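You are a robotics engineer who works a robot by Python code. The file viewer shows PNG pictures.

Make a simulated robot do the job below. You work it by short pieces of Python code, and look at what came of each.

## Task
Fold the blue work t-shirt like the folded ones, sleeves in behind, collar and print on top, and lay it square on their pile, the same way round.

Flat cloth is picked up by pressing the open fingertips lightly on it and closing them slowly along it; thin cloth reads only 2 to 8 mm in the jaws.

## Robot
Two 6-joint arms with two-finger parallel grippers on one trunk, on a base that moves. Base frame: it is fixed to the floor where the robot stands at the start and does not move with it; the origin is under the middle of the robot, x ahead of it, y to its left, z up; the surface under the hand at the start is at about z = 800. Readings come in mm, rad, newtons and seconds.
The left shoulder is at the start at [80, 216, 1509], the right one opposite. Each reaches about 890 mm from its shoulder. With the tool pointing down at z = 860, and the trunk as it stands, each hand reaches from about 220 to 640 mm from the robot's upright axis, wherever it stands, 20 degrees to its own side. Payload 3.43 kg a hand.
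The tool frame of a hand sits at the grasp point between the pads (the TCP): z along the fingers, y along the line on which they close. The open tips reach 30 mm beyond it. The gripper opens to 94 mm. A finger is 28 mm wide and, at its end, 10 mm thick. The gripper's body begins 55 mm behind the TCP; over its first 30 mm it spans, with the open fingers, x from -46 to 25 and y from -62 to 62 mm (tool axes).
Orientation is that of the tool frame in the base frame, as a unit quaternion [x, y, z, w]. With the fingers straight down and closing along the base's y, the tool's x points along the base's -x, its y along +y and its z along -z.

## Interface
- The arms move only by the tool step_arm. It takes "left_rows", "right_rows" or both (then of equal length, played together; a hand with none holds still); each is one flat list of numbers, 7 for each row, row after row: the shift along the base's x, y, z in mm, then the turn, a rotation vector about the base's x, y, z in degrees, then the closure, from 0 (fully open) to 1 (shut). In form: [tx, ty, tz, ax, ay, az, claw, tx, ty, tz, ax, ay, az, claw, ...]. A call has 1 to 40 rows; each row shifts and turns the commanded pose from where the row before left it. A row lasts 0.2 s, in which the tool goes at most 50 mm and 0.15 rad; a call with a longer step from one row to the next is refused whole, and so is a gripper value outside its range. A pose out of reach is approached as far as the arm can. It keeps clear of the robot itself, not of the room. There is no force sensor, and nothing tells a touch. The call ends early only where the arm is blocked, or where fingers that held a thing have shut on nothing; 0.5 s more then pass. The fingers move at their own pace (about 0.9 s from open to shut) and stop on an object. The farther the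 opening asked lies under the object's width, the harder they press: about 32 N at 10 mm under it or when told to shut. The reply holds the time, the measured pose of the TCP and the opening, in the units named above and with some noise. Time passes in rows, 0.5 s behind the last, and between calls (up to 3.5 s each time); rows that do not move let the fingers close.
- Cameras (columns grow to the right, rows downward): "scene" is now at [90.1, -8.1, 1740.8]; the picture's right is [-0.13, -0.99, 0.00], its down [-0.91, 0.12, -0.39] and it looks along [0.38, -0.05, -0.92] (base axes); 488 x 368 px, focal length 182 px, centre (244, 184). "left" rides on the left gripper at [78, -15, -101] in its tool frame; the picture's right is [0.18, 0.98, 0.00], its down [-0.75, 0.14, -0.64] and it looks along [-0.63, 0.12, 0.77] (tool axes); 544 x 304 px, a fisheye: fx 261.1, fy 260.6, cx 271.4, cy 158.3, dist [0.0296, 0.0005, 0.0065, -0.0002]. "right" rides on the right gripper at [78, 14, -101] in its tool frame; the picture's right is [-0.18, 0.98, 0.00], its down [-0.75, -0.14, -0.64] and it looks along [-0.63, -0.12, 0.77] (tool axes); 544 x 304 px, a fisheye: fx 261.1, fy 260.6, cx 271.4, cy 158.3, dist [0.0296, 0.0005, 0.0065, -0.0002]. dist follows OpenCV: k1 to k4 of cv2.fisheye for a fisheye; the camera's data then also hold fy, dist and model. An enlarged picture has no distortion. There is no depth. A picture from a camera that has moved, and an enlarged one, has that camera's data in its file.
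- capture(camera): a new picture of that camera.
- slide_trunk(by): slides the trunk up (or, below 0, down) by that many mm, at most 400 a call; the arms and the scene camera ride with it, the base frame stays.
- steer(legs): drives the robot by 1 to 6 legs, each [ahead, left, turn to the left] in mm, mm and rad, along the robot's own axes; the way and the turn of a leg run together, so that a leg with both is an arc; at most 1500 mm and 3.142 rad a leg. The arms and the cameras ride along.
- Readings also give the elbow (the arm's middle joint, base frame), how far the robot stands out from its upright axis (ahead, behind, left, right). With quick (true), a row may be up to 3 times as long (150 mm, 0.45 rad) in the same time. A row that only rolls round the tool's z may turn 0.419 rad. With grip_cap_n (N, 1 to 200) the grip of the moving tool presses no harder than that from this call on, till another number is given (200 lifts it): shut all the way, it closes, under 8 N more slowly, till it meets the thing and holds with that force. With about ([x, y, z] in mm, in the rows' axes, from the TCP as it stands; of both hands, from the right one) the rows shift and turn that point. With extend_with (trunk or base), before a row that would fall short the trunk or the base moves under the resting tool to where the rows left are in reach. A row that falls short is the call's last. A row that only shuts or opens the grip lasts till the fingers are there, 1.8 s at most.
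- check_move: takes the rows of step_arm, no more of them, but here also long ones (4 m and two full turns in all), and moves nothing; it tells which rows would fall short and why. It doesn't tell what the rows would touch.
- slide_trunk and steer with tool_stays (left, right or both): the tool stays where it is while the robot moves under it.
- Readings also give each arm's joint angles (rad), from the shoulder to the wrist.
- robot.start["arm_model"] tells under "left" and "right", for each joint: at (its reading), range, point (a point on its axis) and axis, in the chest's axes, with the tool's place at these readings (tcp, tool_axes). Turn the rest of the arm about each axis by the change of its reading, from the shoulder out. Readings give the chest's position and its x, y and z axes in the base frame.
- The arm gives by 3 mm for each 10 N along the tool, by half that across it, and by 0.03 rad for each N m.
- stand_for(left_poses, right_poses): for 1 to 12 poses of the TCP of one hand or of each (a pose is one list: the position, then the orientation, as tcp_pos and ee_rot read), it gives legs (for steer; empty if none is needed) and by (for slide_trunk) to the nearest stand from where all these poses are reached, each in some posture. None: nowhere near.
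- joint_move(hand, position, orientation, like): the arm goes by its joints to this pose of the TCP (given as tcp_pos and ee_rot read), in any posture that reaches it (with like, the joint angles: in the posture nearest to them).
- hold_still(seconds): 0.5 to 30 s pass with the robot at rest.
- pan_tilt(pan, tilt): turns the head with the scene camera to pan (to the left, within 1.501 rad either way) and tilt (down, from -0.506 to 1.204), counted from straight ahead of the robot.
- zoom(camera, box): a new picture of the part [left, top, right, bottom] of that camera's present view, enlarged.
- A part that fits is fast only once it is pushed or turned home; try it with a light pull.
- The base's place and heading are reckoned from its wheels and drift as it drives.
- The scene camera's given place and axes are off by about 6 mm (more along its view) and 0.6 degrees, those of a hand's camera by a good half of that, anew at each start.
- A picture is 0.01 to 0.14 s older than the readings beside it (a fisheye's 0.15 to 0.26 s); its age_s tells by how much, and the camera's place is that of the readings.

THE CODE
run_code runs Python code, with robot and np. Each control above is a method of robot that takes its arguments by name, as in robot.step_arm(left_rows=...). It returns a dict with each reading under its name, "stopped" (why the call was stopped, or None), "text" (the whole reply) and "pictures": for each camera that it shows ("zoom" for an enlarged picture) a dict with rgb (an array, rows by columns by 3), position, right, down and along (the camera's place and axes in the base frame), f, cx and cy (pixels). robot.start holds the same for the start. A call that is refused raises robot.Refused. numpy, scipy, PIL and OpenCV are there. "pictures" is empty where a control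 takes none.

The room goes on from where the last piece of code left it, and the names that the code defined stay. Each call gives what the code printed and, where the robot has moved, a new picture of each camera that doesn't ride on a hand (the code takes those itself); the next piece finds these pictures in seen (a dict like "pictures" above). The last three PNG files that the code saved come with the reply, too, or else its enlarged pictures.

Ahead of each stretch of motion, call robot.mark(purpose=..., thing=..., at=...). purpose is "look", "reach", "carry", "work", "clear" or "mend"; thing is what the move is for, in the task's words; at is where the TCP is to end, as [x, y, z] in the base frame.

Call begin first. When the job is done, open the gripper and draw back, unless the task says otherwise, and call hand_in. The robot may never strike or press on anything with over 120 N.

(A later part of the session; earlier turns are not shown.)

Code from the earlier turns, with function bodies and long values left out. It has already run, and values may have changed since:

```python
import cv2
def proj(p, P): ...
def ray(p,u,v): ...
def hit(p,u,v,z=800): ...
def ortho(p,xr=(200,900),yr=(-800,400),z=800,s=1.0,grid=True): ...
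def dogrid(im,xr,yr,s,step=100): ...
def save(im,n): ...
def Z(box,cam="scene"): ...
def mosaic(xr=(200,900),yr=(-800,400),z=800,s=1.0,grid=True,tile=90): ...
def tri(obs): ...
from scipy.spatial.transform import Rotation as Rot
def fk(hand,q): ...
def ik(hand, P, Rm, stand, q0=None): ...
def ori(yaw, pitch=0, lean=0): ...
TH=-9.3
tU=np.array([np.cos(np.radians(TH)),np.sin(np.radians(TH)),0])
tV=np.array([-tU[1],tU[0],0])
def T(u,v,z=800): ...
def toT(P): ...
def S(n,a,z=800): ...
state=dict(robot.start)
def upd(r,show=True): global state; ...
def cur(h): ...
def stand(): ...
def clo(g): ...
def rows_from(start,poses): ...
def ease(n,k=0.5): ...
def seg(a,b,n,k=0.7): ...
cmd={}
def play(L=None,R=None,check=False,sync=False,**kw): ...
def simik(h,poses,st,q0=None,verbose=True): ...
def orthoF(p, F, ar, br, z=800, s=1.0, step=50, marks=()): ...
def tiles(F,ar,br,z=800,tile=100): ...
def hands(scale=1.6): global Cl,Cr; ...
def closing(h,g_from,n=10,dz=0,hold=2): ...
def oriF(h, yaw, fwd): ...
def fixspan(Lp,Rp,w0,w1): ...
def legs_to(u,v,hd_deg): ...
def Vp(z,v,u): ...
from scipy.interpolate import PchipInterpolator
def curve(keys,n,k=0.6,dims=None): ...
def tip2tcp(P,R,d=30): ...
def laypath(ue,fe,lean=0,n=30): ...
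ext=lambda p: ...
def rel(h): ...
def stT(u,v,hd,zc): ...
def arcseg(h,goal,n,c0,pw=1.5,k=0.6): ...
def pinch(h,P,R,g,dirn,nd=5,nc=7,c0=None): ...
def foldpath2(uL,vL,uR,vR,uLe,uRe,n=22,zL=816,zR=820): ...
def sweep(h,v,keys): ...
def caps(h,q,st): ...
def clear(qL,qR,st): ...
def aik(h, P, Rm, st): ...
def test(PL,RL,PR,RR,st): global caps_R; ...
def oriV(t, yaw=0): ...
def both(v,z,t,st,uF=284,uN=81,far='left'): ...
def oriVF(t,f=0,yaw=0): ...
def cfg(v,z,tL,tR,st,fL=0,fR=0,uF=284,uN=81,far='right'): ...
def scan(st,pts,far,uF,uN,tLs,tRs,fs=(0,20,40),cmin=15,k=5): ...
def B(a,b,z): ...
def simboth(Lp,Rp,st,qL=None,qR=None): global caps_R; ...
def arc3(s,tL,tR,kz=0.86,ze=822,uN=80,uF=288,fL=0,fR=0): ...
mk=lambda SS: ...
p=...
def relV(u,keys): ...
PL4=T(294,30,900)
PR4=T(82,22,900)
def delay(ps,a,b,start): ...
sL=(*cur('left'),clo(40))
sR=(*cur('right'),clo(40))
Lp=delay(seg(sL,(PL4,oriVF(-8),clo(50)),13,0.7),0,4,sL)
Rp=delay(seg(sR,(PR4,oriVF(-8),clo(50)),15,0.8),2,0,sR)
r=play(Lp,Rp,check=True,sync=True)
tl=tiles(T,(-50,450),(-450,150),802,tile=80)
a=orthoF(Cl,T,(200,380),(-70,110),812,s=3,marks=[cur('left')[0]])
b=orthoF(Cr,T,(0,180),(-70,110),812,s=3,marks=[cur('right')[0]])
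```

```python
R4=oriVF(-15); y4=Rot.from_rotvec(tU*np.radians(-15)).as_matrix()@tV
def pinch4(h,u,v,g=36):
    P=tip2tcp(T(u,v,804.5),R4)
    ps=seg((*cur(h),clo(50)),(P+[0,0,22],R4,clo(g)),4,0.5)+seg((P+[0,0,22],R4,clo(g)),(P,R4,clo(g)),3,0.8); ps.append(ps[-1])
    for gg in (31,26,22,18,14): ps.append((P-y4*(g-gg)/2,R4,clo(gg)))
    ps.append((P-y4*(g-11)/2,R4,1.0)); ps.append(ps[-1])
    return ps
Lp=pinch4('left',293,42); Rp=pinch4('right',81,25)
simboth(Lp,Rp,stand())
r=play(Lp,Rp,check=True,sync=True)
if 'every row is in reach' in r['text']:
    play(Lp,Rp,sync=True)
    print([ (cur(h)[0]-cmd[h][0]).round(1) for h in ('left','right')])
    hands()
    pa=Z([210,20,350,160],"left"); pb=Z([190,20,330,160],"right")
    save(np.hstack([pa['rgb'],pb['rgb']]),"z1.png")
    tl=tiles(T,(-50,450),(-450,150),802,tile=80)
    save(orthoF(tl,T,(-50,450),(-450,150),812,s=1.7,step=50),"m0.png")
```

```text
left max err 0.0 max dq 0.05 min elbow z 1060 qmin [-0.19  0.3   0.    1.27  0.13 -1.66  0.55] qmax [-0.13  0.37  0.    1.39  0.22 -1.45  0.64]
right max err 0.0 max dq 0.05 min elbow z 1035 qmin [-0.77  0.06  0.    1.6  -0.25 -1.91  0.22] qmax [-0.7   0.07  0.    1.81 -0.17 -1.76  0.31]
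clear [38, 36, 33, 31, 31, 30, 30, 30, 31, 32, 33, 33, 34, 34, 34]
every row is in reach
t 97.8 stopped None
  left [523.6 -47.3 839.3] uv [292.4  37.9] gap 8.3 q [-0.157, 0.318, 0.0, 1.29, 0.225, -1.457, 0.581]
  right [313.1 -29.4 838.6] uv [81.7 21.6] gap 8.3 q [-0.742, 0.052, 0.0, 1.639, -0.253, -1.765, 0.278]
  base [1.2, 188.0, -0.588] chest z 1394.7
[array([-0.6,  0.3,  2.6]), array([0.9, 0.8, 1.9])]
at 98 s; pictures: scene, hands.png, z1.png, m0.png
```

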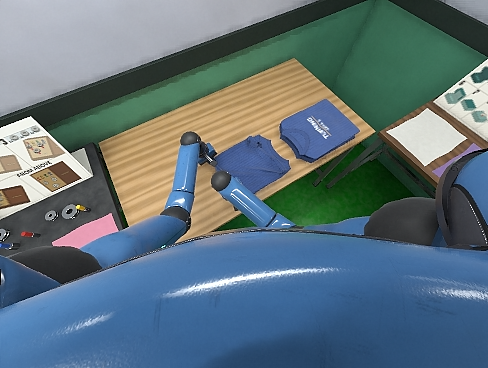

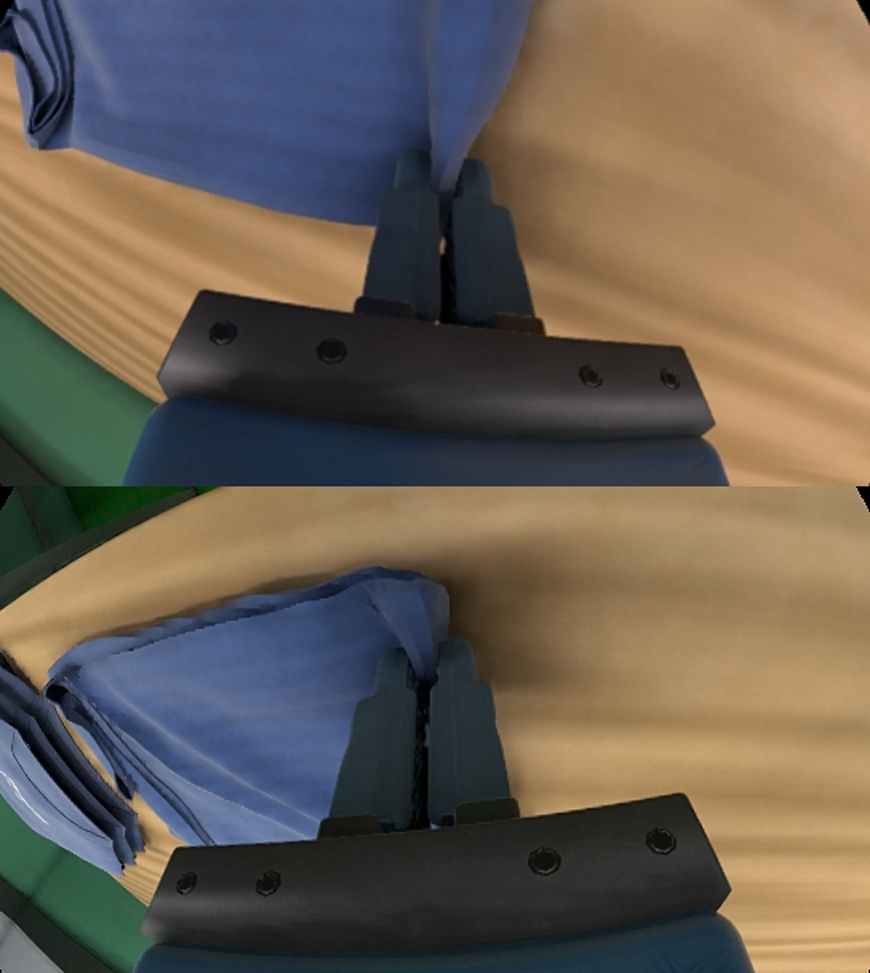

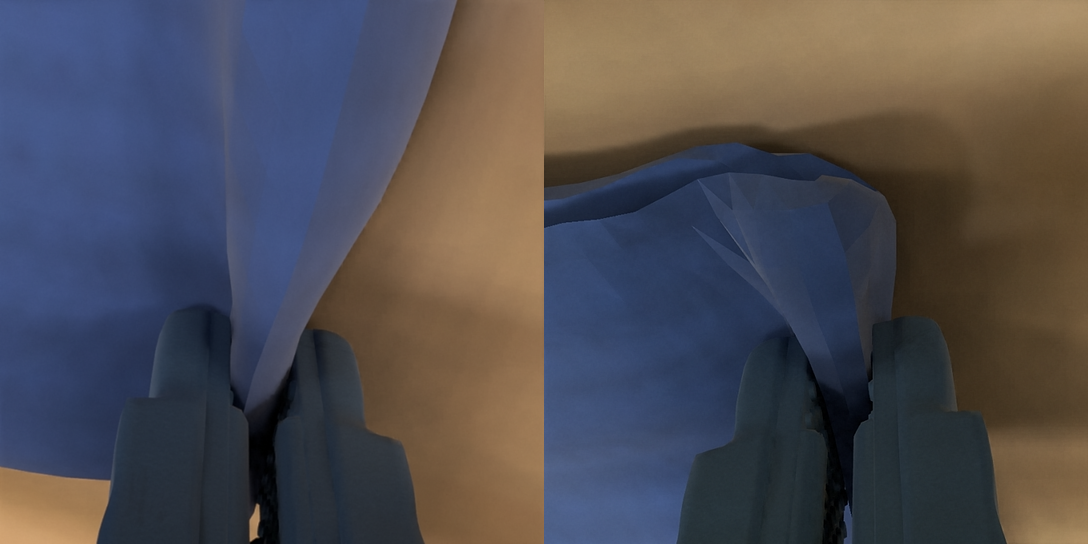

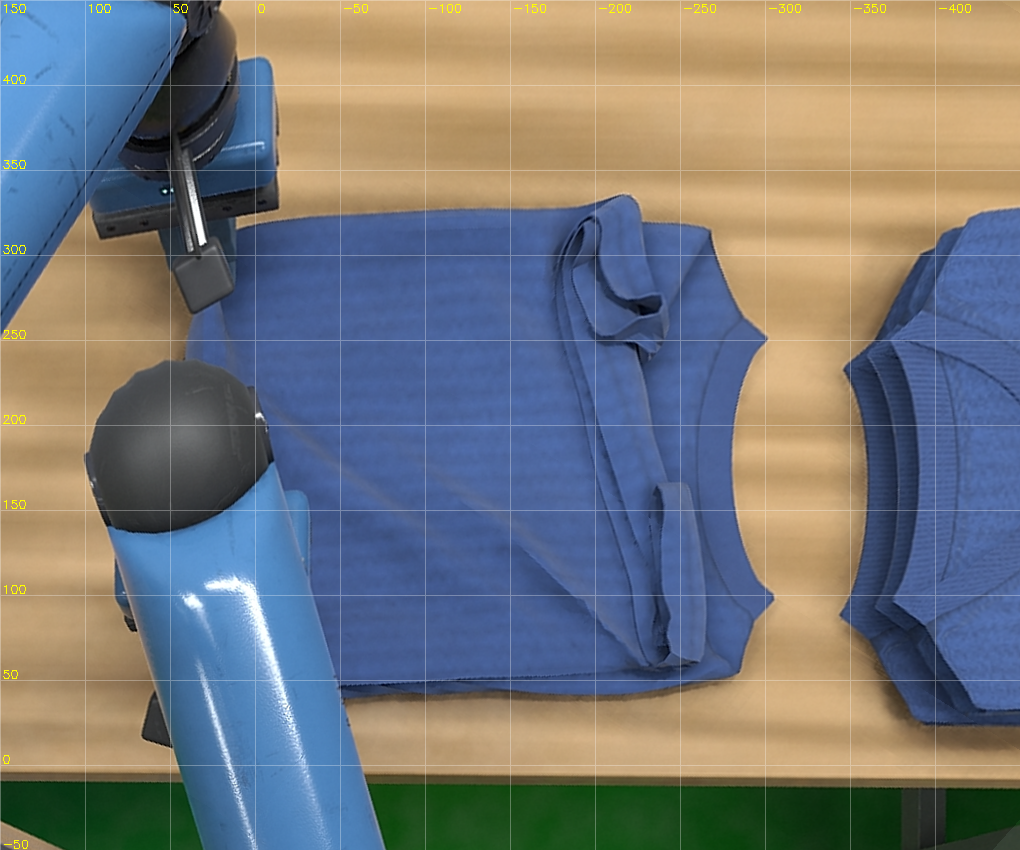

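```python
def pose4(uF,v,z,tL,tR,fL,fR,dv=0,dz=0,du=210.5):
    RL=oriVF(tL,fL); RR=oriVF(tR,fR)
    return (tip2tcp(T(uF,v,z),RL),RL,1),(tip2tcp(T(uF-du,v+dv,z+dz),RR),RR,1)
def try4(st,*a,**k):
    l,r=pose4(*a,**k); e,c,qL,qR,*_=test(l[0],l[1],r[0],r[1],st); return e,c,qL,qR
def scan4(st,uF,v,z,fs=(0,10,20,30),tLs=(20,0,-20,-35,-50),tRs=(-15,0,20,35,50),k=6,**kw):
    best=[]
    for f in fs:
        for tL in tLs:
            for tR in tRs:
                e,c,qL,qR=try4(st,uF,v,z,tL,tR,f,f,**kw)
                if e<1 and c>20 and min(qL[5],qR[5])>-1.95 and max(qL[3],qR[3])<2.5 and min(qL[3],qR[3])>0.4: best.append((f,tL,tR,round(c)))
        if len(best)>=2: break
    print('  ',uF,v,z,best[:k])
st=stand()
for v,z in [(10,900),(-20,1000),(-50,1100),(-60,1160)]: scan4(st,285,v,z)
for ub,vb,hd,zc in [(-260,-440,-24,1450),(-260,-440,-30,1450),(-260,-420,-30,1480),(-270,-440,-30,1508)]:
    print(ub,vb,hd,zc); st=stT(ub,vb,hd,zc)
    for v,z in [(-335,1210),(-450,1100),(-570,980),(-685,866)]: scan4(st,272,v,z,fs=(0,10,20,30,40))
```

```text
285 10 900 [(0, 20, 35, 57), (0, 20, 50, 60), (0, 0, 35, 62), (0, 0, 50, 73), (0, -20, 35, 78), (0, -20, 50, 95)]
   285 -20 1000 [(20, 0, 20, 45), (20, 0, 35, 51), (20, 0, 50, 60), (20, -20, 20, 53), (20, -20, 35, 64), (20, -20, 50, 77)]
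   285 -50 1100 [(30, -20, 50, 71), (30, -35, 50, 83), (30, -50, 50, 95)]
   285 -60 1160 []
-260 -440 -24 1450
   272 -335 1210 [(30, -50, 35, 26), (30, -50, 50, 42)]
   272 -450 1100 [(10, -50, 35, 103), (10, -50, 50, 121)]
   272 -570 980 [(0, -20, 35, 78), (0, -20, 50, 95), (0, -35, 35, 95), (0, -35, 50, 113), (0, -50, 35, 113), (0, -50, 50, 132)]
   272 -685 866 [(0, 0, 0, 53), (0, 0, 20, 58), (0, 0, 35, 62), (0, 0, 50, 73), (0, -20, -15, 53), (0, -20, 0, 58)]
-260 -440 -30 1450
   272 -335 1210 []
   272 -450 1100 [(10, -50, 35, 103), (10, -50, 50, 121)]
   272 -570 980 [(0, -20, 35, 78), (0, -20, 50, 95), (0, -35, 35, 95), (0, -35, 50, 113), (0, -50, 35, 113), (0, -50, 50, 132)]
   272 -685 866 [(0, 0, 0, 53), (0, 0, 20, 58), (0, 0, 35, 62), (0, 0, 50, 73), (0, -20, -15, 53), (0, -20, 0, 58)]
-260 -420 -30 1480
   272 -335 1210 [(30, -50, 35, 24), (30, -50, 50, 38)]
   272 -450 1100 [(0, -50, 50, 132), (10, -35, 35, 85), (10, -35, 50, 103), (10, -50, 35, 103), (10, -50, 50, 121)]
   272 -570 980 [(0, 0, 20, 58), (0, 0, 35, 62), (0, 0, 50, 73), (0, -20, 20, 65), (0, -20, 35, 78), (0, -20, 50, 95)]
   272 -685 866 [(0, 0, -15, 30), (0, 0, 0, 53), (0, 0, 20, 58), (0, 0, 35, 62), (0, 0, 50, 73), (0, -20, -15, 53)]
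-270 -440 -30 1508
   272 -335 1210 []
   272 -450 1100 [(0, -50, 35, 108), (0, -50, 50, 131)]
   272 -570 980 [(0, 20, 20, 30), (0, 20, 35, 50), (0, 20, 50, 60), (0, 0, 0, 29), (0, 0, 20, 58), (0, 0, 35, 62)]
   272 -685 866 [(0, 0, -15, 34), (0, 0, 0, 53), (0, 0, 20, 58), (0, 0, 35, 62), (0, 0, 50, 73), (0, -20, -15, 53)]
at 98 s; pictures: none, as the robot has not moved
```

```python
kw=dict(fs=(0,10,20,30),tLs=(0,-20,-35,-50,-65,-80),tRs=(0,20,35,50,65,80),k=7)
st=(*stand()[:3],1480)
print('lift')
for v,z in [(15,960),(0,1040),(-10,1130),(-10,1215),(-60,1215),(40,1215)]: scan4(st,280,v,z,**kw)
for vb,hd in [(-150,-24),(-220,-24),(-220,-15)]:
    print(vb,hd); st=stT(-260,vb,hd,1480)
    for v,z in [(-330,1215),(-400,1150),(-460,1090),(-520,1030)]: scan4(st,272,v,z,**kw)
```

```text
lift
   280 15 960 [(0, 0, 0, 43), (0, 0, 20, 58), (0, 0, 35, 62), (0, 0, 50, 73), (0, 0, 65, 89), (0, 0, 80, 107), (0, -20, 0, 58)]
   280 0 1040 [(10, 0, 35, 55), (10, 0, 50, 65), (10, 0, 65, 80), (10, 0, 80, 97), (10, -20, 35, 69), (10, -20, 50, 85), (10, -20, 65, 103)]
   280 -10 1130 [(20, -20, 50, 77), (20, -20, 65, 92), (20, -20, 80, 107), (20, -35, 50, 92), (20, -35, 65, 107), (20, -35, 80, 122), (20, -50, 50, 107)]
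   280 -10 1215 [(20, -35, 80, 122), (20, -50, 80, 136), (20, -65, 80, 147), (20, -80, 80, 156)]
   280 -60 1215 [(30, -20, 65, 83), (30, -20, 80, 95), (30, -35, 65, 95), (30, -35, 80, 107), (30, -50, 65, 107), (30, -50, 80, 118), (30, -65, 65, 118)]
   280 40 1215 [(10, -50, 80, 153), (10, -65, 80, 166), (10, -80, 80, 176)]
-150 -24
   272 -330 1215 [(20, -35, 80, 122), (20, -50, 80, 136), (20, -65, 80, 147), (20, -80, 80, 156)]
   272 -400 1150 [(30, 0, 50, 59), (30, 0, 65, 68), (30, 0, 80, 79), (30, -20, 50, 71), (30, -20, 65, 83), (30, -20, 80, 95), (30, -35, 50, 83)]
   272 -460 1090 [(30, 0, 0, 37), (30, 0, 20, 51), (30, 0, 35, 53), (30, -20, 0, 51), (30, -20, 20, 54), (30, -20, 35, 62), (30, -35, 0, 53)]
   272 -520 1030 [(20, 0, 0, 48), (20, -20, 0, 48), (20, -35, 0, 51), (20, -50, 0, 60), (20, -65, 0, 72), (20, -80, 0, 87)]
-220 -24
   272 -330 1215 [(0, -50, 80, 167), (0, -65, 80, 180), (0, -80, 80, 191)]
   272 -400 1150 [(20, -20, 65, 92), (20, -20, 80, 107), (20, -35, 65, 107), (20, -35, 80, 122), (20, -50, 65, 122), (20, -50, 80, 136), (20, -65, 65, 136)]
   272 -460 1090 [(30, 0, 0, 22), (30, 0, 20, 42), (30, 0, 35, 53), (30, 0, 50, 59), (30, 0, 65, 68), (30, 0, 80, 79), (30, -20, 0, 51)]
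   272 -520 1030 [(20, 0, 0, 48), (20, 0, 20, 48), (20, 0, 35, 51), (20, -20, 0, 48), (20, -20, 20, 53), (20, -20, 35, 64), (20, -35, 0, 51)]
-220 -15
   272 -330 1215 [(10, -50, 80, 153), (10, -65, 80, 166), (10, -80, 80, 176)]
   272 -400 1150 [(20, -20, 80, 107), (20, -35, 80, 122), (20, -50, 80, 136), (20, -65, 80, 147), (20, -80, 80, 156)]
   272 -460 1090 [(30, 0, 35, 53), (30, 0, 50, 59), (30, 0, 65, 68), (30, 0, 80, 79), (30, -20, 35, 62), (30, -20, 50, 71), (30, -20, 65, 83)]
   272 -520 1030 [(20, 0, 0, 48), (20, 0, 20, 48), (20, -20, 0, 48), (20, -20, 20, 53), (20, -35, 0, 51), (20, -35, 20, 64), (20, -50, 0, 60)]
at 98 s; pictures: none, as the robot has not moved
```

```python
robot.mark(purpose="carry",thing="folded blue work t-shirt, to the pile",at=T(272,-685,895).tolist())
upd(robot.slide_trunk(by=113)); cmd.clear()
tipL=cur('left')[0]+30*cur('left')[1][:,2]; tipR=cur('right')[0]+30*cur('right')[1][:,2]
print(toT(tipL),tipL[2],toT(tipR),tipR[2])
uL,vL=toT(tipL); uR,vR=toT(tipR); DU=uL-uR
Lp=[];Rp=[]
for s in ease(16,0.8):
    tl_=float(PchipInterpolator([0,.3,1],[-15,-20,-48])(s)); tr_=float(PchipInterpolator([0,.35,.7,1],[-15,28,56,72])(s))
    fl_=10*s; fr_=float(PchipInterpolator([0,.4,1],[0,9,16])(s))
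    l,r_=pose4(uL+(273-uL)*s,vL+(50-vL)*s,tipL[2]+(1203-tipL[2])*s,tl_,tr_,fl_,fr_,dv=(vR-vL)*(1-s),dz=(tipR[2]-tipL[2])*(1-s)-13*s,du=DU+1*s)
    Lp.append(l); Rp.append(r_)
simboth(Lp,Rp,stand())
r=play(Lp,Rp,check=True,sync=True)
hands()
```

```text
t 99.7 stopped None
  left [523.9 -47.9 949.1] uv [292.8  37.4] gap 8.3 q [-0.159, 0.318, 0.0, 1.281, 0.223, -1.45, 0.581]
  right [313.1 -30.2 948.9] uv [81.9 20.8] gap 7.6 q [-0.742, 0.052, 0.0, 1.634, -0.25, -1.759, 0.279]
  base [1.2, 188.0, -0.59] chest z 1507.9
[292.82182542  29.46317799] 920.1673218555285 [81.88443472 13.15244421] 919.8898427624804
left max err 0.0 max dq 0.09 min elbow z 1159 qmin [-0.15  0.19  0.    1.29  0.22 -1.77  0.58] qmax [ 0.06  0.32  0.    2.17  0.68 -1.47  0.78]
right max err 0.0 max dq 0.17 min elbow z 1144 qmin [-0.72 -0.1   0.    1.66 -0.21 -1.85  0.06] qmax [-0.01  0.05  0.    2.15  1.36 -1.76  0.35]
clear [45, 60, 62, 65, 71, 80, 90, 100, 111, 121, 130, 137, 142, 146, 149, 150]
every row is in reach
at 100 s; pictures: scene, hands.png
```

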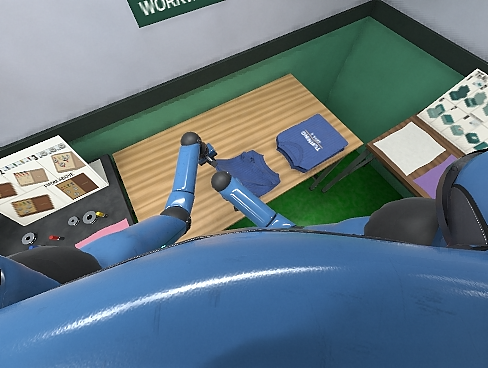

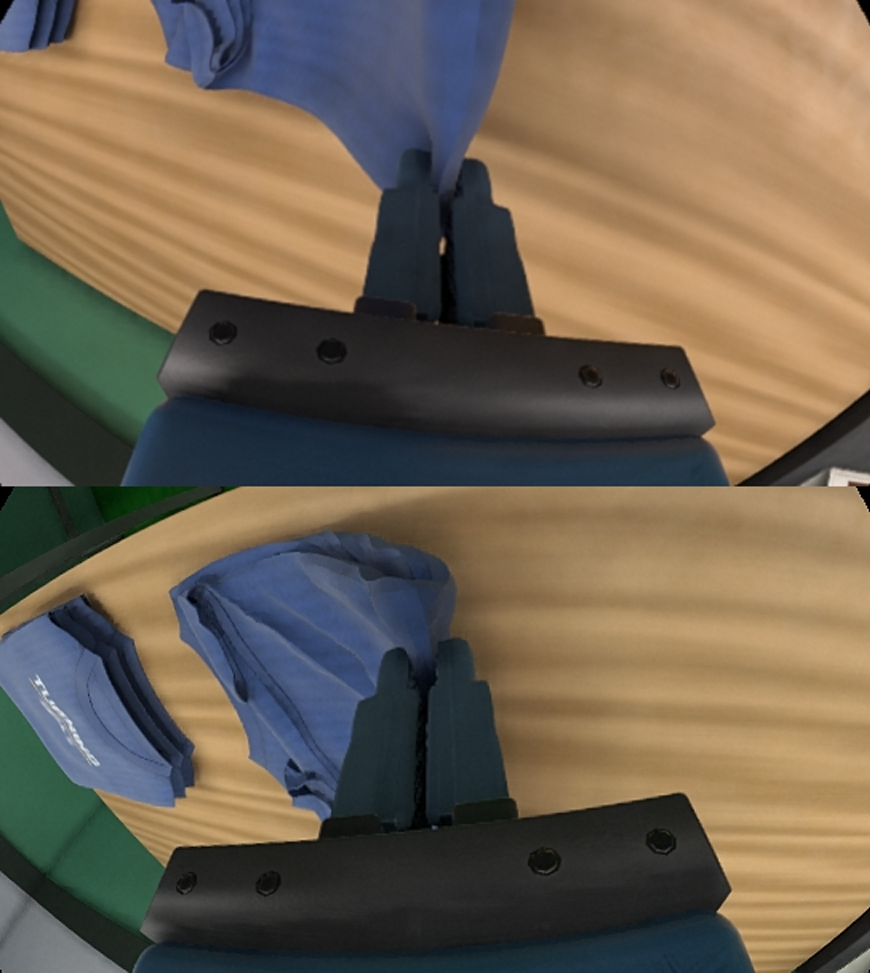

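```python
play(Lp,Rp,sync=True)
hands()
p=Z([130,70,330,220]); pS=p; save(cv2.resize(p['rgb'],None,fx=2,fy=2,interpolation=cv2.INTER_CUBIC),"z2.png")
pa=Z([0,0,300,304],"left"); pb=Z([0,0,330,304],"right")
save(np.hstack([pa['rgb'],pb['rgb']]),"z1.png")
```

```text
Traceback (most recent call last):
  File "code51", line 2, in <module>
    play(Lp,Rp,sync=True)
    ~~~~^^^^^^^^^^^^^^^^^
  File "code7", line 35, in play
    r=robot.step_arm(**a,**kw)
Refused: row 5 steps farther than a row can; nothing moved
at 100 s; pictures: scene
```

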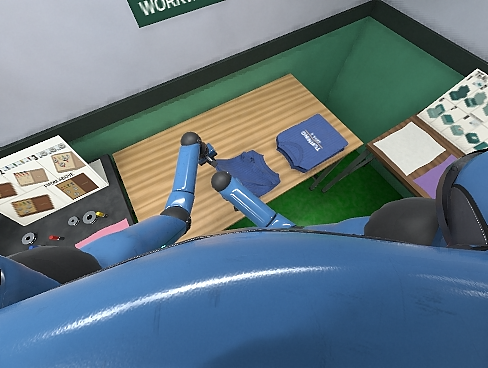

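```python
def maxstep(h,ps):
    a=np.array(rows_from(cur(h),ps)).reshape(-1,7); return round(np.linalg.norm(a[:,:3],axis=1).max(),1),round(np.linalg.norm(a[:,3:6],axis=1).max(),1)
Lp=[];Rp=[]
for s in ease(20,0.7):
    tl_=float(PchipInterpolator([0,.3,1],[-15,-20,-48])(s)); tr_=float(PchipInterpolator([0,.35,.7,1],[-15,25,55,72])(s))
    fl_=10*s; fr_=float(PchipInterpolator([0,.4,1],[0,9,16])(s))
    l,r_=pose4(uL+(273-uL)*s,vL+(50-vL)*s,tipL[2]+(1203-tipL[2])*s,tl_,tr_,fl_,fr_,dv=(vR-vL)*(1-s),dz=(tipR[2]-tipL[2])*(1-s)-13*s,du=DU+1*s)
    Lp.append(l); Rp.append(r_)
print(maxstep('left',Lp),maxstep('right',Rp))
r=play(Lp,Rp,check=True,sync=True)
if 'every row is in reach' in r['text']:
    play(Lp,Rp,sync=True)
    hands()
    p=Z([130,70,330,220]); pS=p; save(cv2.resize(p['rgb'],None,fx=2,fy=2,interpolation=cv2.INTER_CUBIC),"z2.png")
```

```text
(np.float64(19.5), np.float64(2.8)) (np.float64(16.9), np.float64(6.7))
every row is in reach
t 104.6 stopped None
  left [ 505.    -9.8 1222.6] uv [267.9  71.9] gap 7.9 q [0.058, 0.188, 0.0, 2.173, 0.679, -1.742, 0.787]
  right [ 284.3  -24.1 1199.8] uv [52.5 22.2] gap 6.8 q [-0.005, -0.098, 0.0, 2.162, 1.358, -1.827, 0.356]
  base [1.2, 188.0, -0.59] chest z 1507.9
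at 105 s; pictures: scene, hands.png, z2.png
```

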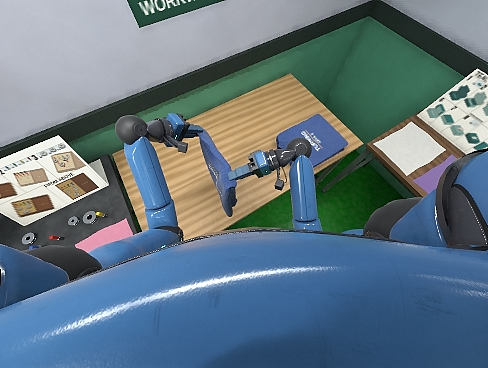

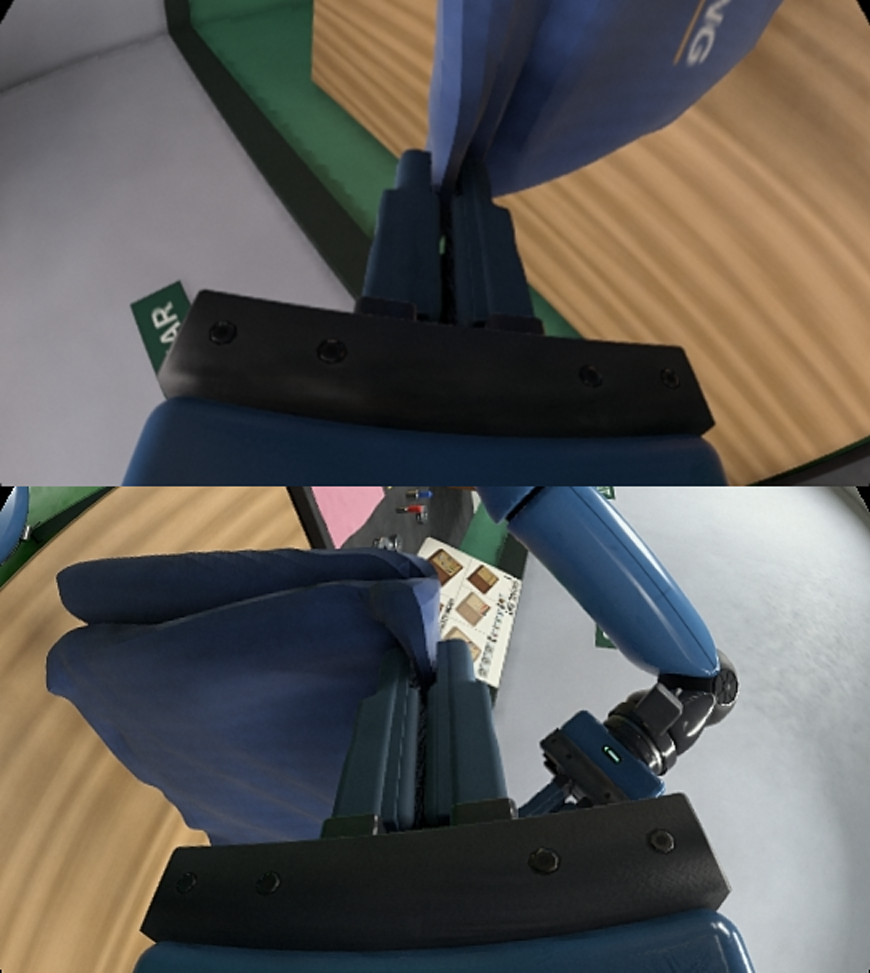

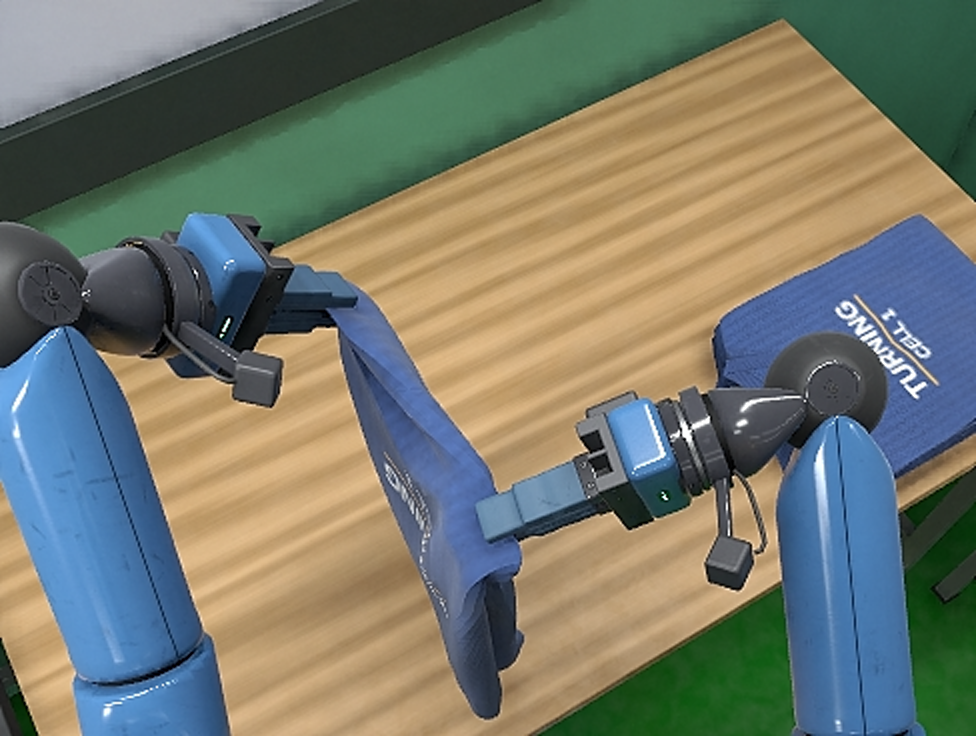

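```python
pa=Z([280,0,544,130],"left"); pb=Z([0,20,260,250],"right")
def Vu(z,u,v): return T(u,v,z)
a=orthoF([Cl,pa],Vu,(820,1240),(-30,370),55,s=1.5); b=orthoF([Cr,pb],Vu,(820,1240),(-30,370),45,s=1.5)
save(np.hstack([a,b]),"h.png")
save(cv2.resize(np.hstack([pa['rgb'],pb['rgb']]),None,fx=1.3,fy=1.3),"z1.png")
for nm,o in dict(lineG=[(pS,400/2,476/2),(Cl,676/1.6,64/1.6)],shoulderN=[(pS,490/2,718/2),(Cr,56/1.6,(578-486.4)/1.6)],hemN=[(pS,505/2,668/2),(Cr,47/1.6,(680-486.4)/1.6)]).items():
    X,res=tri(o); print(nm,toT(X).round(),X[2].round(),np.round(res,1))
```

```text
lineG [240.  52.] 989.0 [3.6 3.6]
shoulderN [16. 95.] 881.0 [1.2 1.2]
hemN [79. 48.] 810.0 [7.3 7.3]
at 105 s; pictures: h.png, z1.png
```

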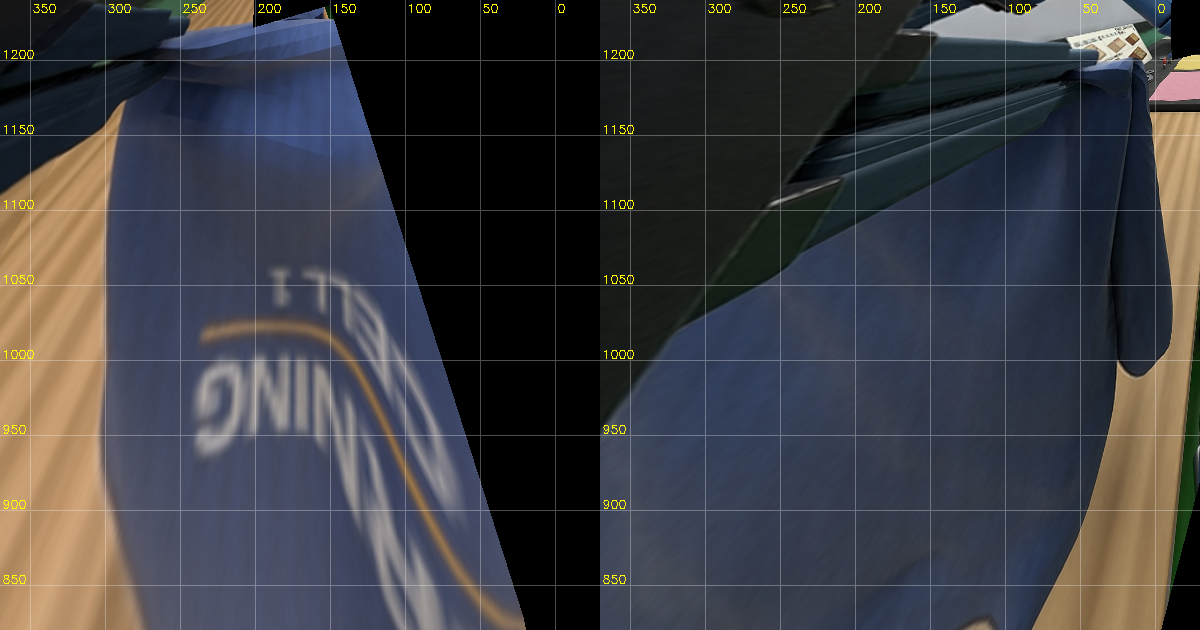

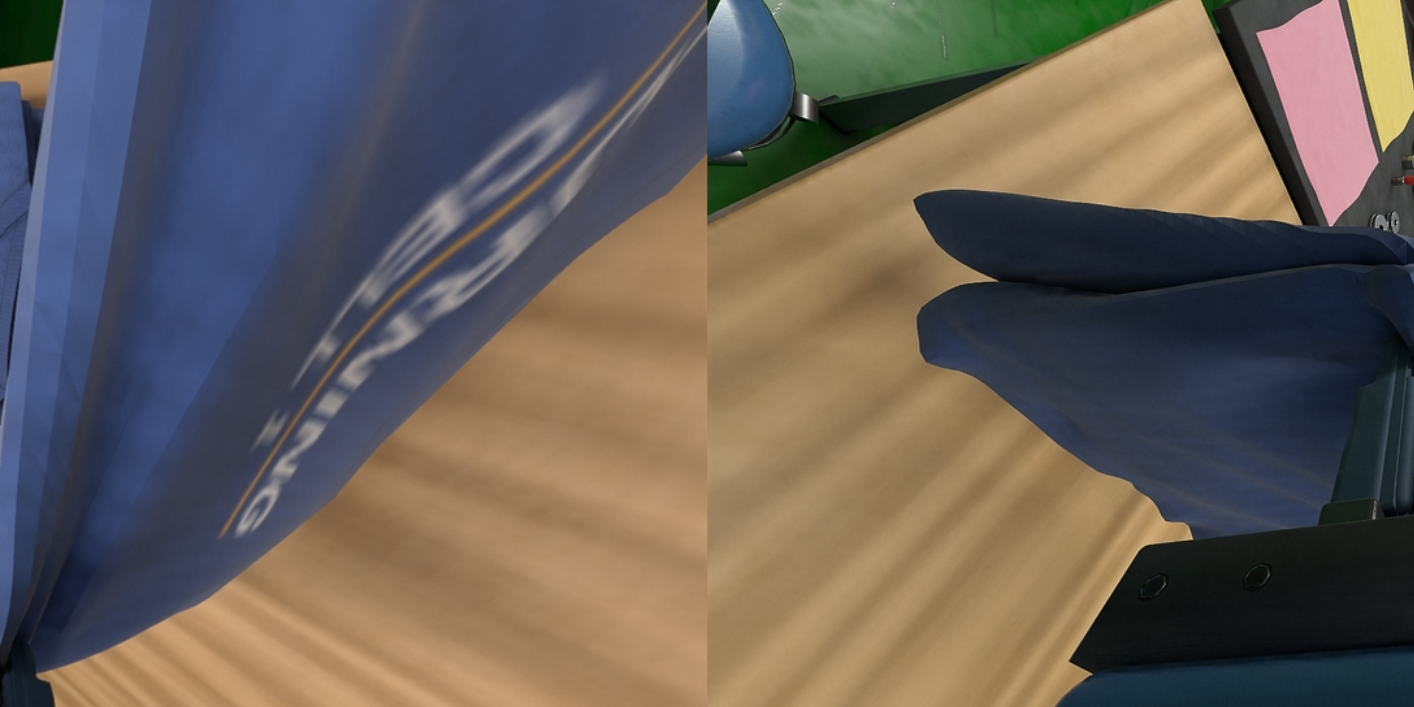

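```python
b=state['robot x, y, heading']; ub,vb=toT([b[0],b[1],0]); hd=np.degrees(b[2]); print(ub,vb,hd-TH)
r=upd(robot.steer(legs=legs_to(ub,vb-380,hd))); cmd.clear()
if r['stopped']: print(r['text'])
upd(robot.hold_still(seconds=0.8))
hands()
p=Z([150,90,330,225]); pS=p; save(cv2.resize(p['rgb'],None,fx=2,fy=2,interpolation=cv2.INTER_CUBIC),"z2.png")
tl=tiles(T,(-50,400),(-850,-200),850,tile=90)
save(orthoF(tl,T,(-50,400),(-850,-200),850,s=1.6,step=50),"m0.png")
```

```text
-261.1972915077437 185.7227992698038 -24.50450991271857
t 108.1 stopped None
  left [ 444.9 -377.4 1223.2] uv [ 268.  -300.5] gap 7.9 q [0.058, 0.187, 0.0, 2.175, 0.679, -1.745, 0.787]
  right [ 224.5 -392.3 1199.6] uv [  52.9 -350.9] gap 6.8 q [-0.007, -0.098, 0.0, 2.161, 1.356, -1.826, 0.354]
  base [-58.0, -182.3, -0.589] chest z 1507.9
t 109.0 stopped None
  left [ 444.5 -381.8 1222.5] uv [ 268.4 -304.9] gap 7.9 q [0.058, 0.187, 0.0, 2.175, 0.679, -1.744, 0.787]
  right [ 224.2 -396.6 1198.9] uv [  53.3 -355.2] gap 6.8 q [-0.007, -0.098, 0.0, 2.161, 1.356, -1.826, 0.354]
  base [-58.0, -182.3, -0.589] chest z 1507.9
at 111 s; pictures: scene, hands.png, z2.png, m0.png
```

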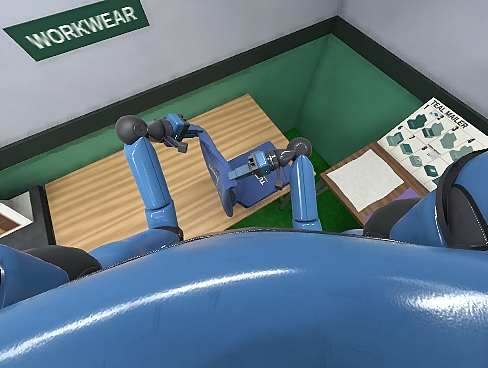

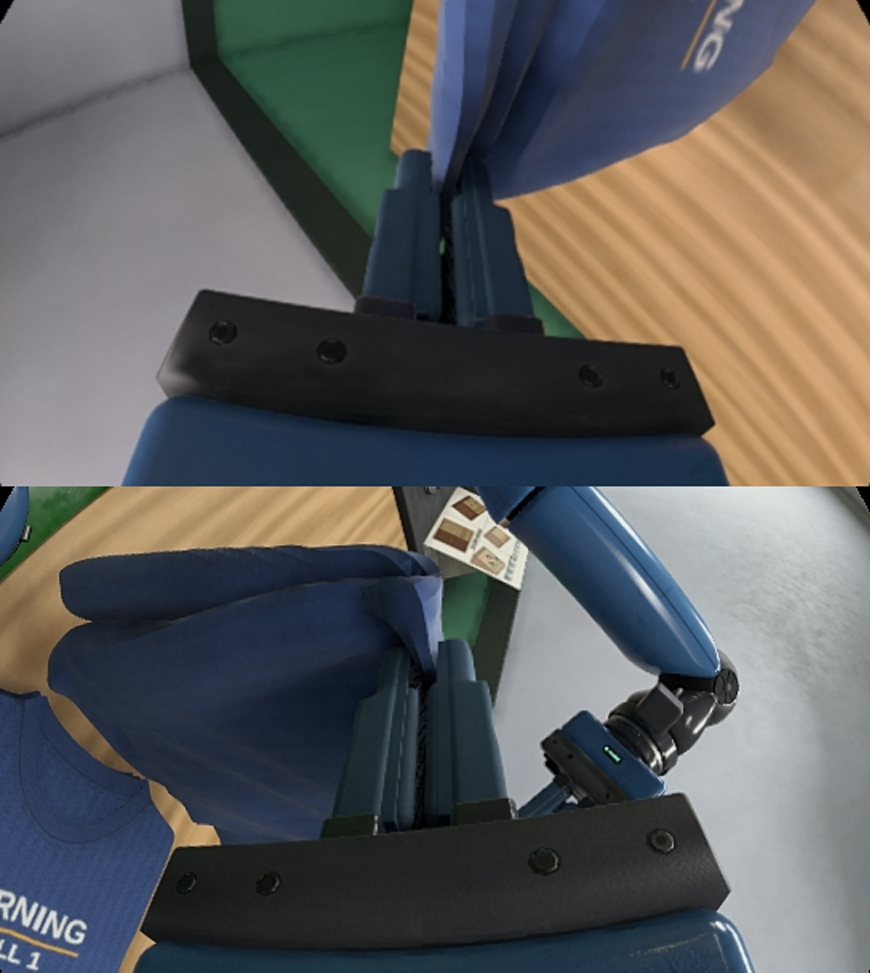

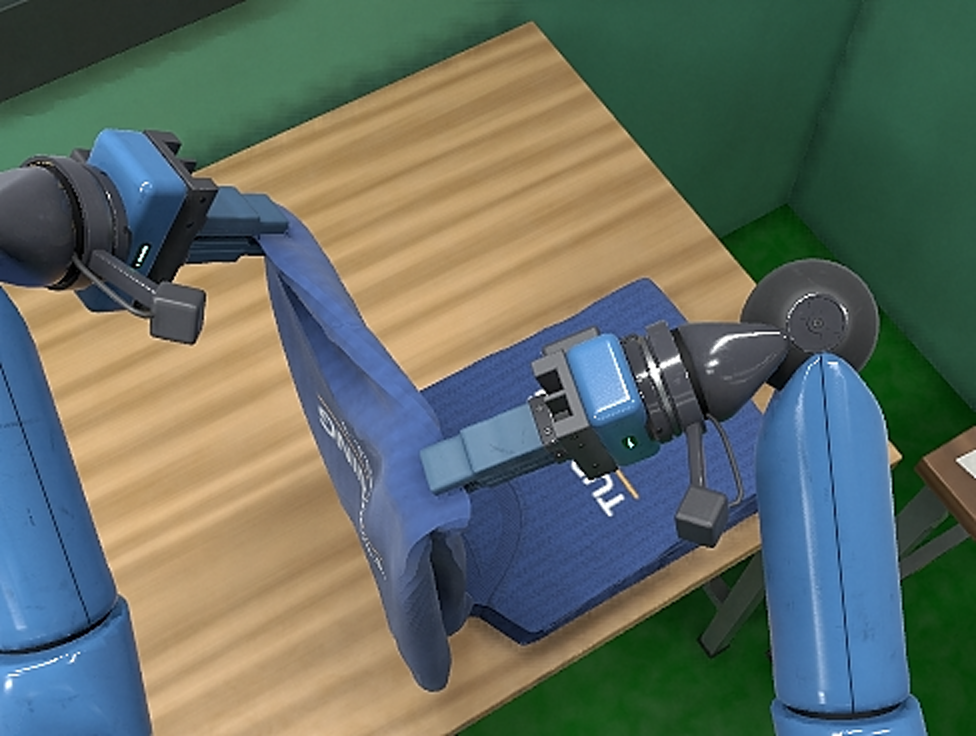

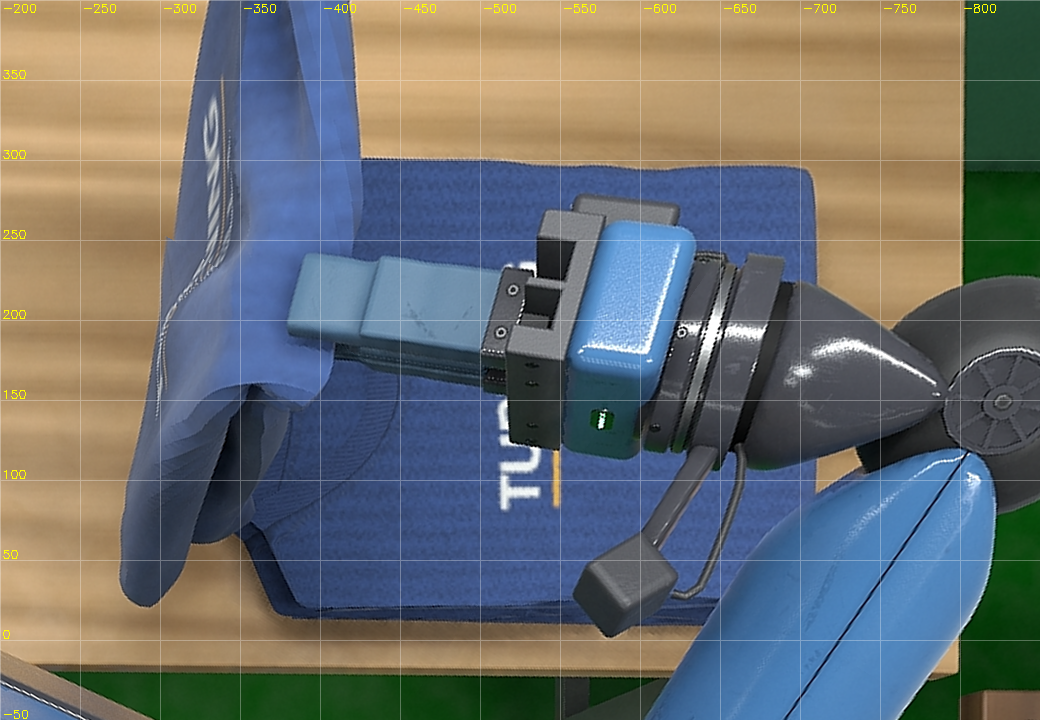

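```python
pb=Z([0,100,200,304],"right")
save(orthoF([Cr,pb],T,(-20,340),(-620,-280),850,s=2.2,step=50),"h.png")
def minf(h,u,v,z,st,ts):
    for f in (0,8,16,24,32,40):
        ok=[]
        for t in ts:
            R=oriVF(t,f); q,e,el=aik(h,tip2tcp(T(u,v,z),R),R,st)
            if e<1 and q[5]>-1.96 and 0.4<q[3]<2.5: ok.append(t)
        if ok: return f,min(ok),max(ok)
pts=[(-327,1203),(-400,1137),(-470,1069),(-540,1001),(-610,933),(-682,866)]
for ub,vb,hd in [(-261,-190,-24.5),(-261,-330,-30),(-261,-390,-30),(-261,-440,-28),(-261,-440,-20)]:
    st=stT(ub,vb,hd,1508); print(ub,vb,hd)
    print('  L',[minf('left',270,v,z,st,range(-80,31,10)) for v,z in pts])
    print('  R',[minf('right',59,v,z-13*(z-866)/337,st,range(-20,81,10)) for v,z in pts])
```

```text
-261 -190 -24.5
  L [(0, -80, -50), (0, -80, -30), (0, -80, 20), (0, -80, -10), (8, -50, -40), None]
  R [(8, 70, 80), (16, 80, 80), (16, -20, 20), (0, -20, 0), (0, -20, 50), (0, -20, 30)]
-261 -330 -30
  L [(0, -80, -70), (0, -80, -40), (0, -80, -20), (0, -80, 30), (0, -80, 10), (0, -40, -30)]
  R [(0, 50, 80), (0, 50, 80), (0, 60, 80), (0, -10, 40), (0, -20, 70), (0, -20, 50)]
-261 -390 -30
  L [(8, -80, -70), (0, -80, -60), (0, -80, -20), (0, -80, 10), (0, -80, 20), (0, -60, -10)]
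  R [(0, 50, 80), (0, 40, 80), (0, 30, 80), (0, 0, 80), (0, -20, 70), (0, -20, 50)]
-261 -440 -28
  L [(16, -80, -70), (0, -80, -70), (0, -80, -30), (0, -80, 0), (0, -80, 30), (0, -60, 0)]
  R [(0, 40, 80), (0, 40, 80), (0, 30, 80), (0, 0, 80), (0, -20, 80), (0, -20, 60)]
-261 -440 -20
  L [(8, -80, -80), (0, -80, -60), (0, -80, -30), (0, -80, 10), (0, -80, 20), (0, -50, -10)]
  R [(0, 40, 80), (0, 40, 80), (0, 30, 80), (0, 0, 80), (0, -20, 80), (0, -20, 60)]
at 111 s; pictures: h.png
```

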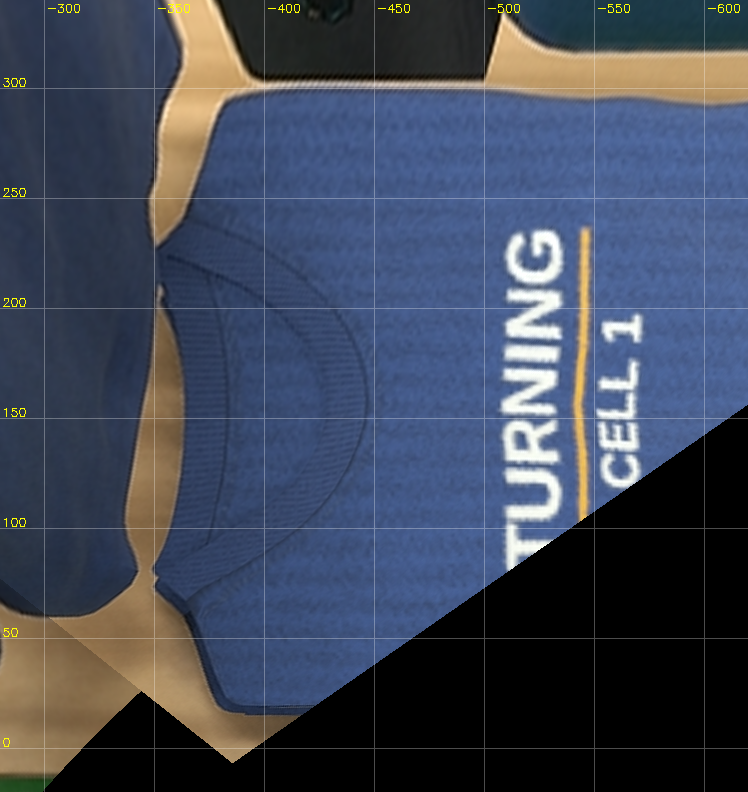

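```python
def tips():
    a=cur('left')[0]+30*cur('left')[1][:,2]; b=cur('right')[0]+30*cur('right')[1][:,2]
    return np.r_[toT(a),a[2]],np.r_[toT(b),b[2]]
ta,tb=tips(); print(ta.round(1),tb.round(1)); DU=ta[0]-tb[0]
def mkpath(keys,n,k=0.7):
    K=curve(keys,n,k); L=[];R=[]
    for v,z,u,tl_,tr_,fl_,fr_,dv,dz in K:
        l,r_=pose4(u,v,z,tl_,tr_,fl_,fr_,dv,dz,DU); L.append(l); R.append(r_)
    return L,R
k0=(ta[1],ta[2],ta[0],-48,72,10,16,tb[1]-ta[1],tb[2]-ta[2])
k1=(-410,1130,270,-70,76,6,23,2,-11)
La,Ra=mkpath([k0,(-350,1187,271,-56,74,9,19,0,-13),k1],9)
oL,oR=simboth(La,Ra,stand())
kB=[k1,(-475,1068,270,-45,62,4,12,4,-9),(-545,1000,270,-15,48,5,4,7,-6),(-615,932,270,3,32,6,2,10,-4),(-660,886,270,8,22,8,2,12,-2),(-680,869,270,8,20,8,2,12,0)]
Lb,Rb=mkpath(kB,20)
for sB in [(-255,-455,-30),(-250,-450,-32)]:
    simboth([La[-1]]+Lb,[Ra[-1]]+Rb,stT(*sB,1508),oL[-1][0],oR[-1][0])
print(maxstep('left',La),maxstep('right',Ra))
r=play(La,Ra,check=True,sync=True)
```

```text
[ 273.5 -326.8 1202.6] [  61.4 -327.7 1189.9]
left max err 0.0 max dq 0.09 min elbow z 1150 qmin [-0.02  0.08  0.    1.79  0.7  -1.69  0.47] qmax [ 0.06  0.17  0.    2.15  1.03 -1.19  0.78]
right max err 0.0 max dq 0.05 min elbow z 1144 qmin [ 0.02 -0.14  0.    1.89  1.37 -1.88  0.05] qmax [ 0.26 -0.11  0.    2.14  1.4  -1.82  0.33]
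clear [154, 159, 164, 170, 174, 178, 181, 183, 184]
left max err 0.0 max dq 0.89 min elbow z 1145 qmin [-0.38 -0.03  0.    0.8  -0.2  -1.89  0.2 ] qmax [ 0.87  0.53  0.    2.01  1.3  -1.35  0.95]
right max err 0.0 max dq 1.03 min elbow z 1144 qmin [-0.76 -0.24  0.    1.52  0.35 -1.68 -0.2 ] qmax [-0.33 -0.01  0.    2.    1.17 -1.    0.29]
clear [110, 115, 121, 128, 136, 141, 142, 129, 112, 94, 79, 67, 58, 52, 49, 47, 45, 42, 42, 42, 41]
left max err 0.0 max dq 0.94 min elbow z 1144 qmin [-0.36 -0.06  0.    0.85 -0.2  -1.91  0.19] qmax [ 0.92  0.49  0.    2.03  1.3  -1.37  0.95]
right max err 0.0 max dq 1.03 min elbow z 1144 qmin [-0.77 -0.24  0.    1.5   0.35 -1.69 -0.22] qmax [-0.35  0.01  0.    2.    1.18 -1.02  0.28]
clear [106, 111, 117, 124, 133, 139, 141, 129, 112, 94, 79, 67, 58, 52, 49, 47, 45, 42, 42, 42, 41]
(np.float64(17.5), np.float64(3.6)) (np.float64(16.7), np.float64(1.5))
every row is in reach
at 111 s; pictures: scene
```

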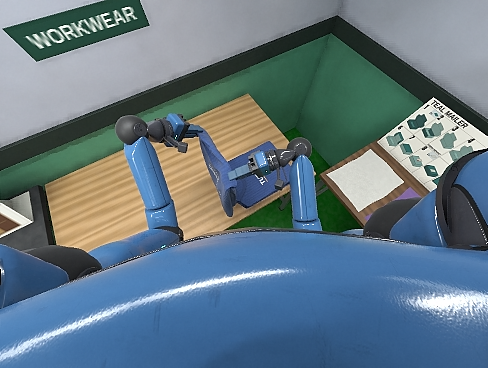

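```python
play(La,Ra,sync=True)
hands()
p=Z([180,110,330,223]); pS=p; save(cv2.resize(p['rgb'],None,fx=2,fy=2,interpolation=cv2.INTER_CUBIC),"z2.png")
tl=tiles(T,(-50,400),(-650,-200),850,tile=80)
a=orthoF(tl,T,(-50,400),(-600,-250),852,s=1.6,step=50); b=orthoF(Cl,T,(-50,400),(-600,-250),852,s=1.6,step=50)
save(np.hstack([a,b]),"m0.png")
```

```text
t 114.0 stopped None
  left [ 430.  -456.1 1141.5] uv [ 266.1 -380.6] gap 7.9 q [-0.017, 0.075, 0.0, 1.805, 1.037, -1.194, 0.478]
  right [ 204.3 -472.3 1126.7] uv [  45.9 -433.1] gap 6.8 q [0.258, -0.126, 0.0, 1.904, 1.395, -1.874, 0.054]
  base [-58.0, -182.3, -0.589] chest z 1507.9
at 115 s; pictures: scene, hands.png, z2.png, m0.png
```

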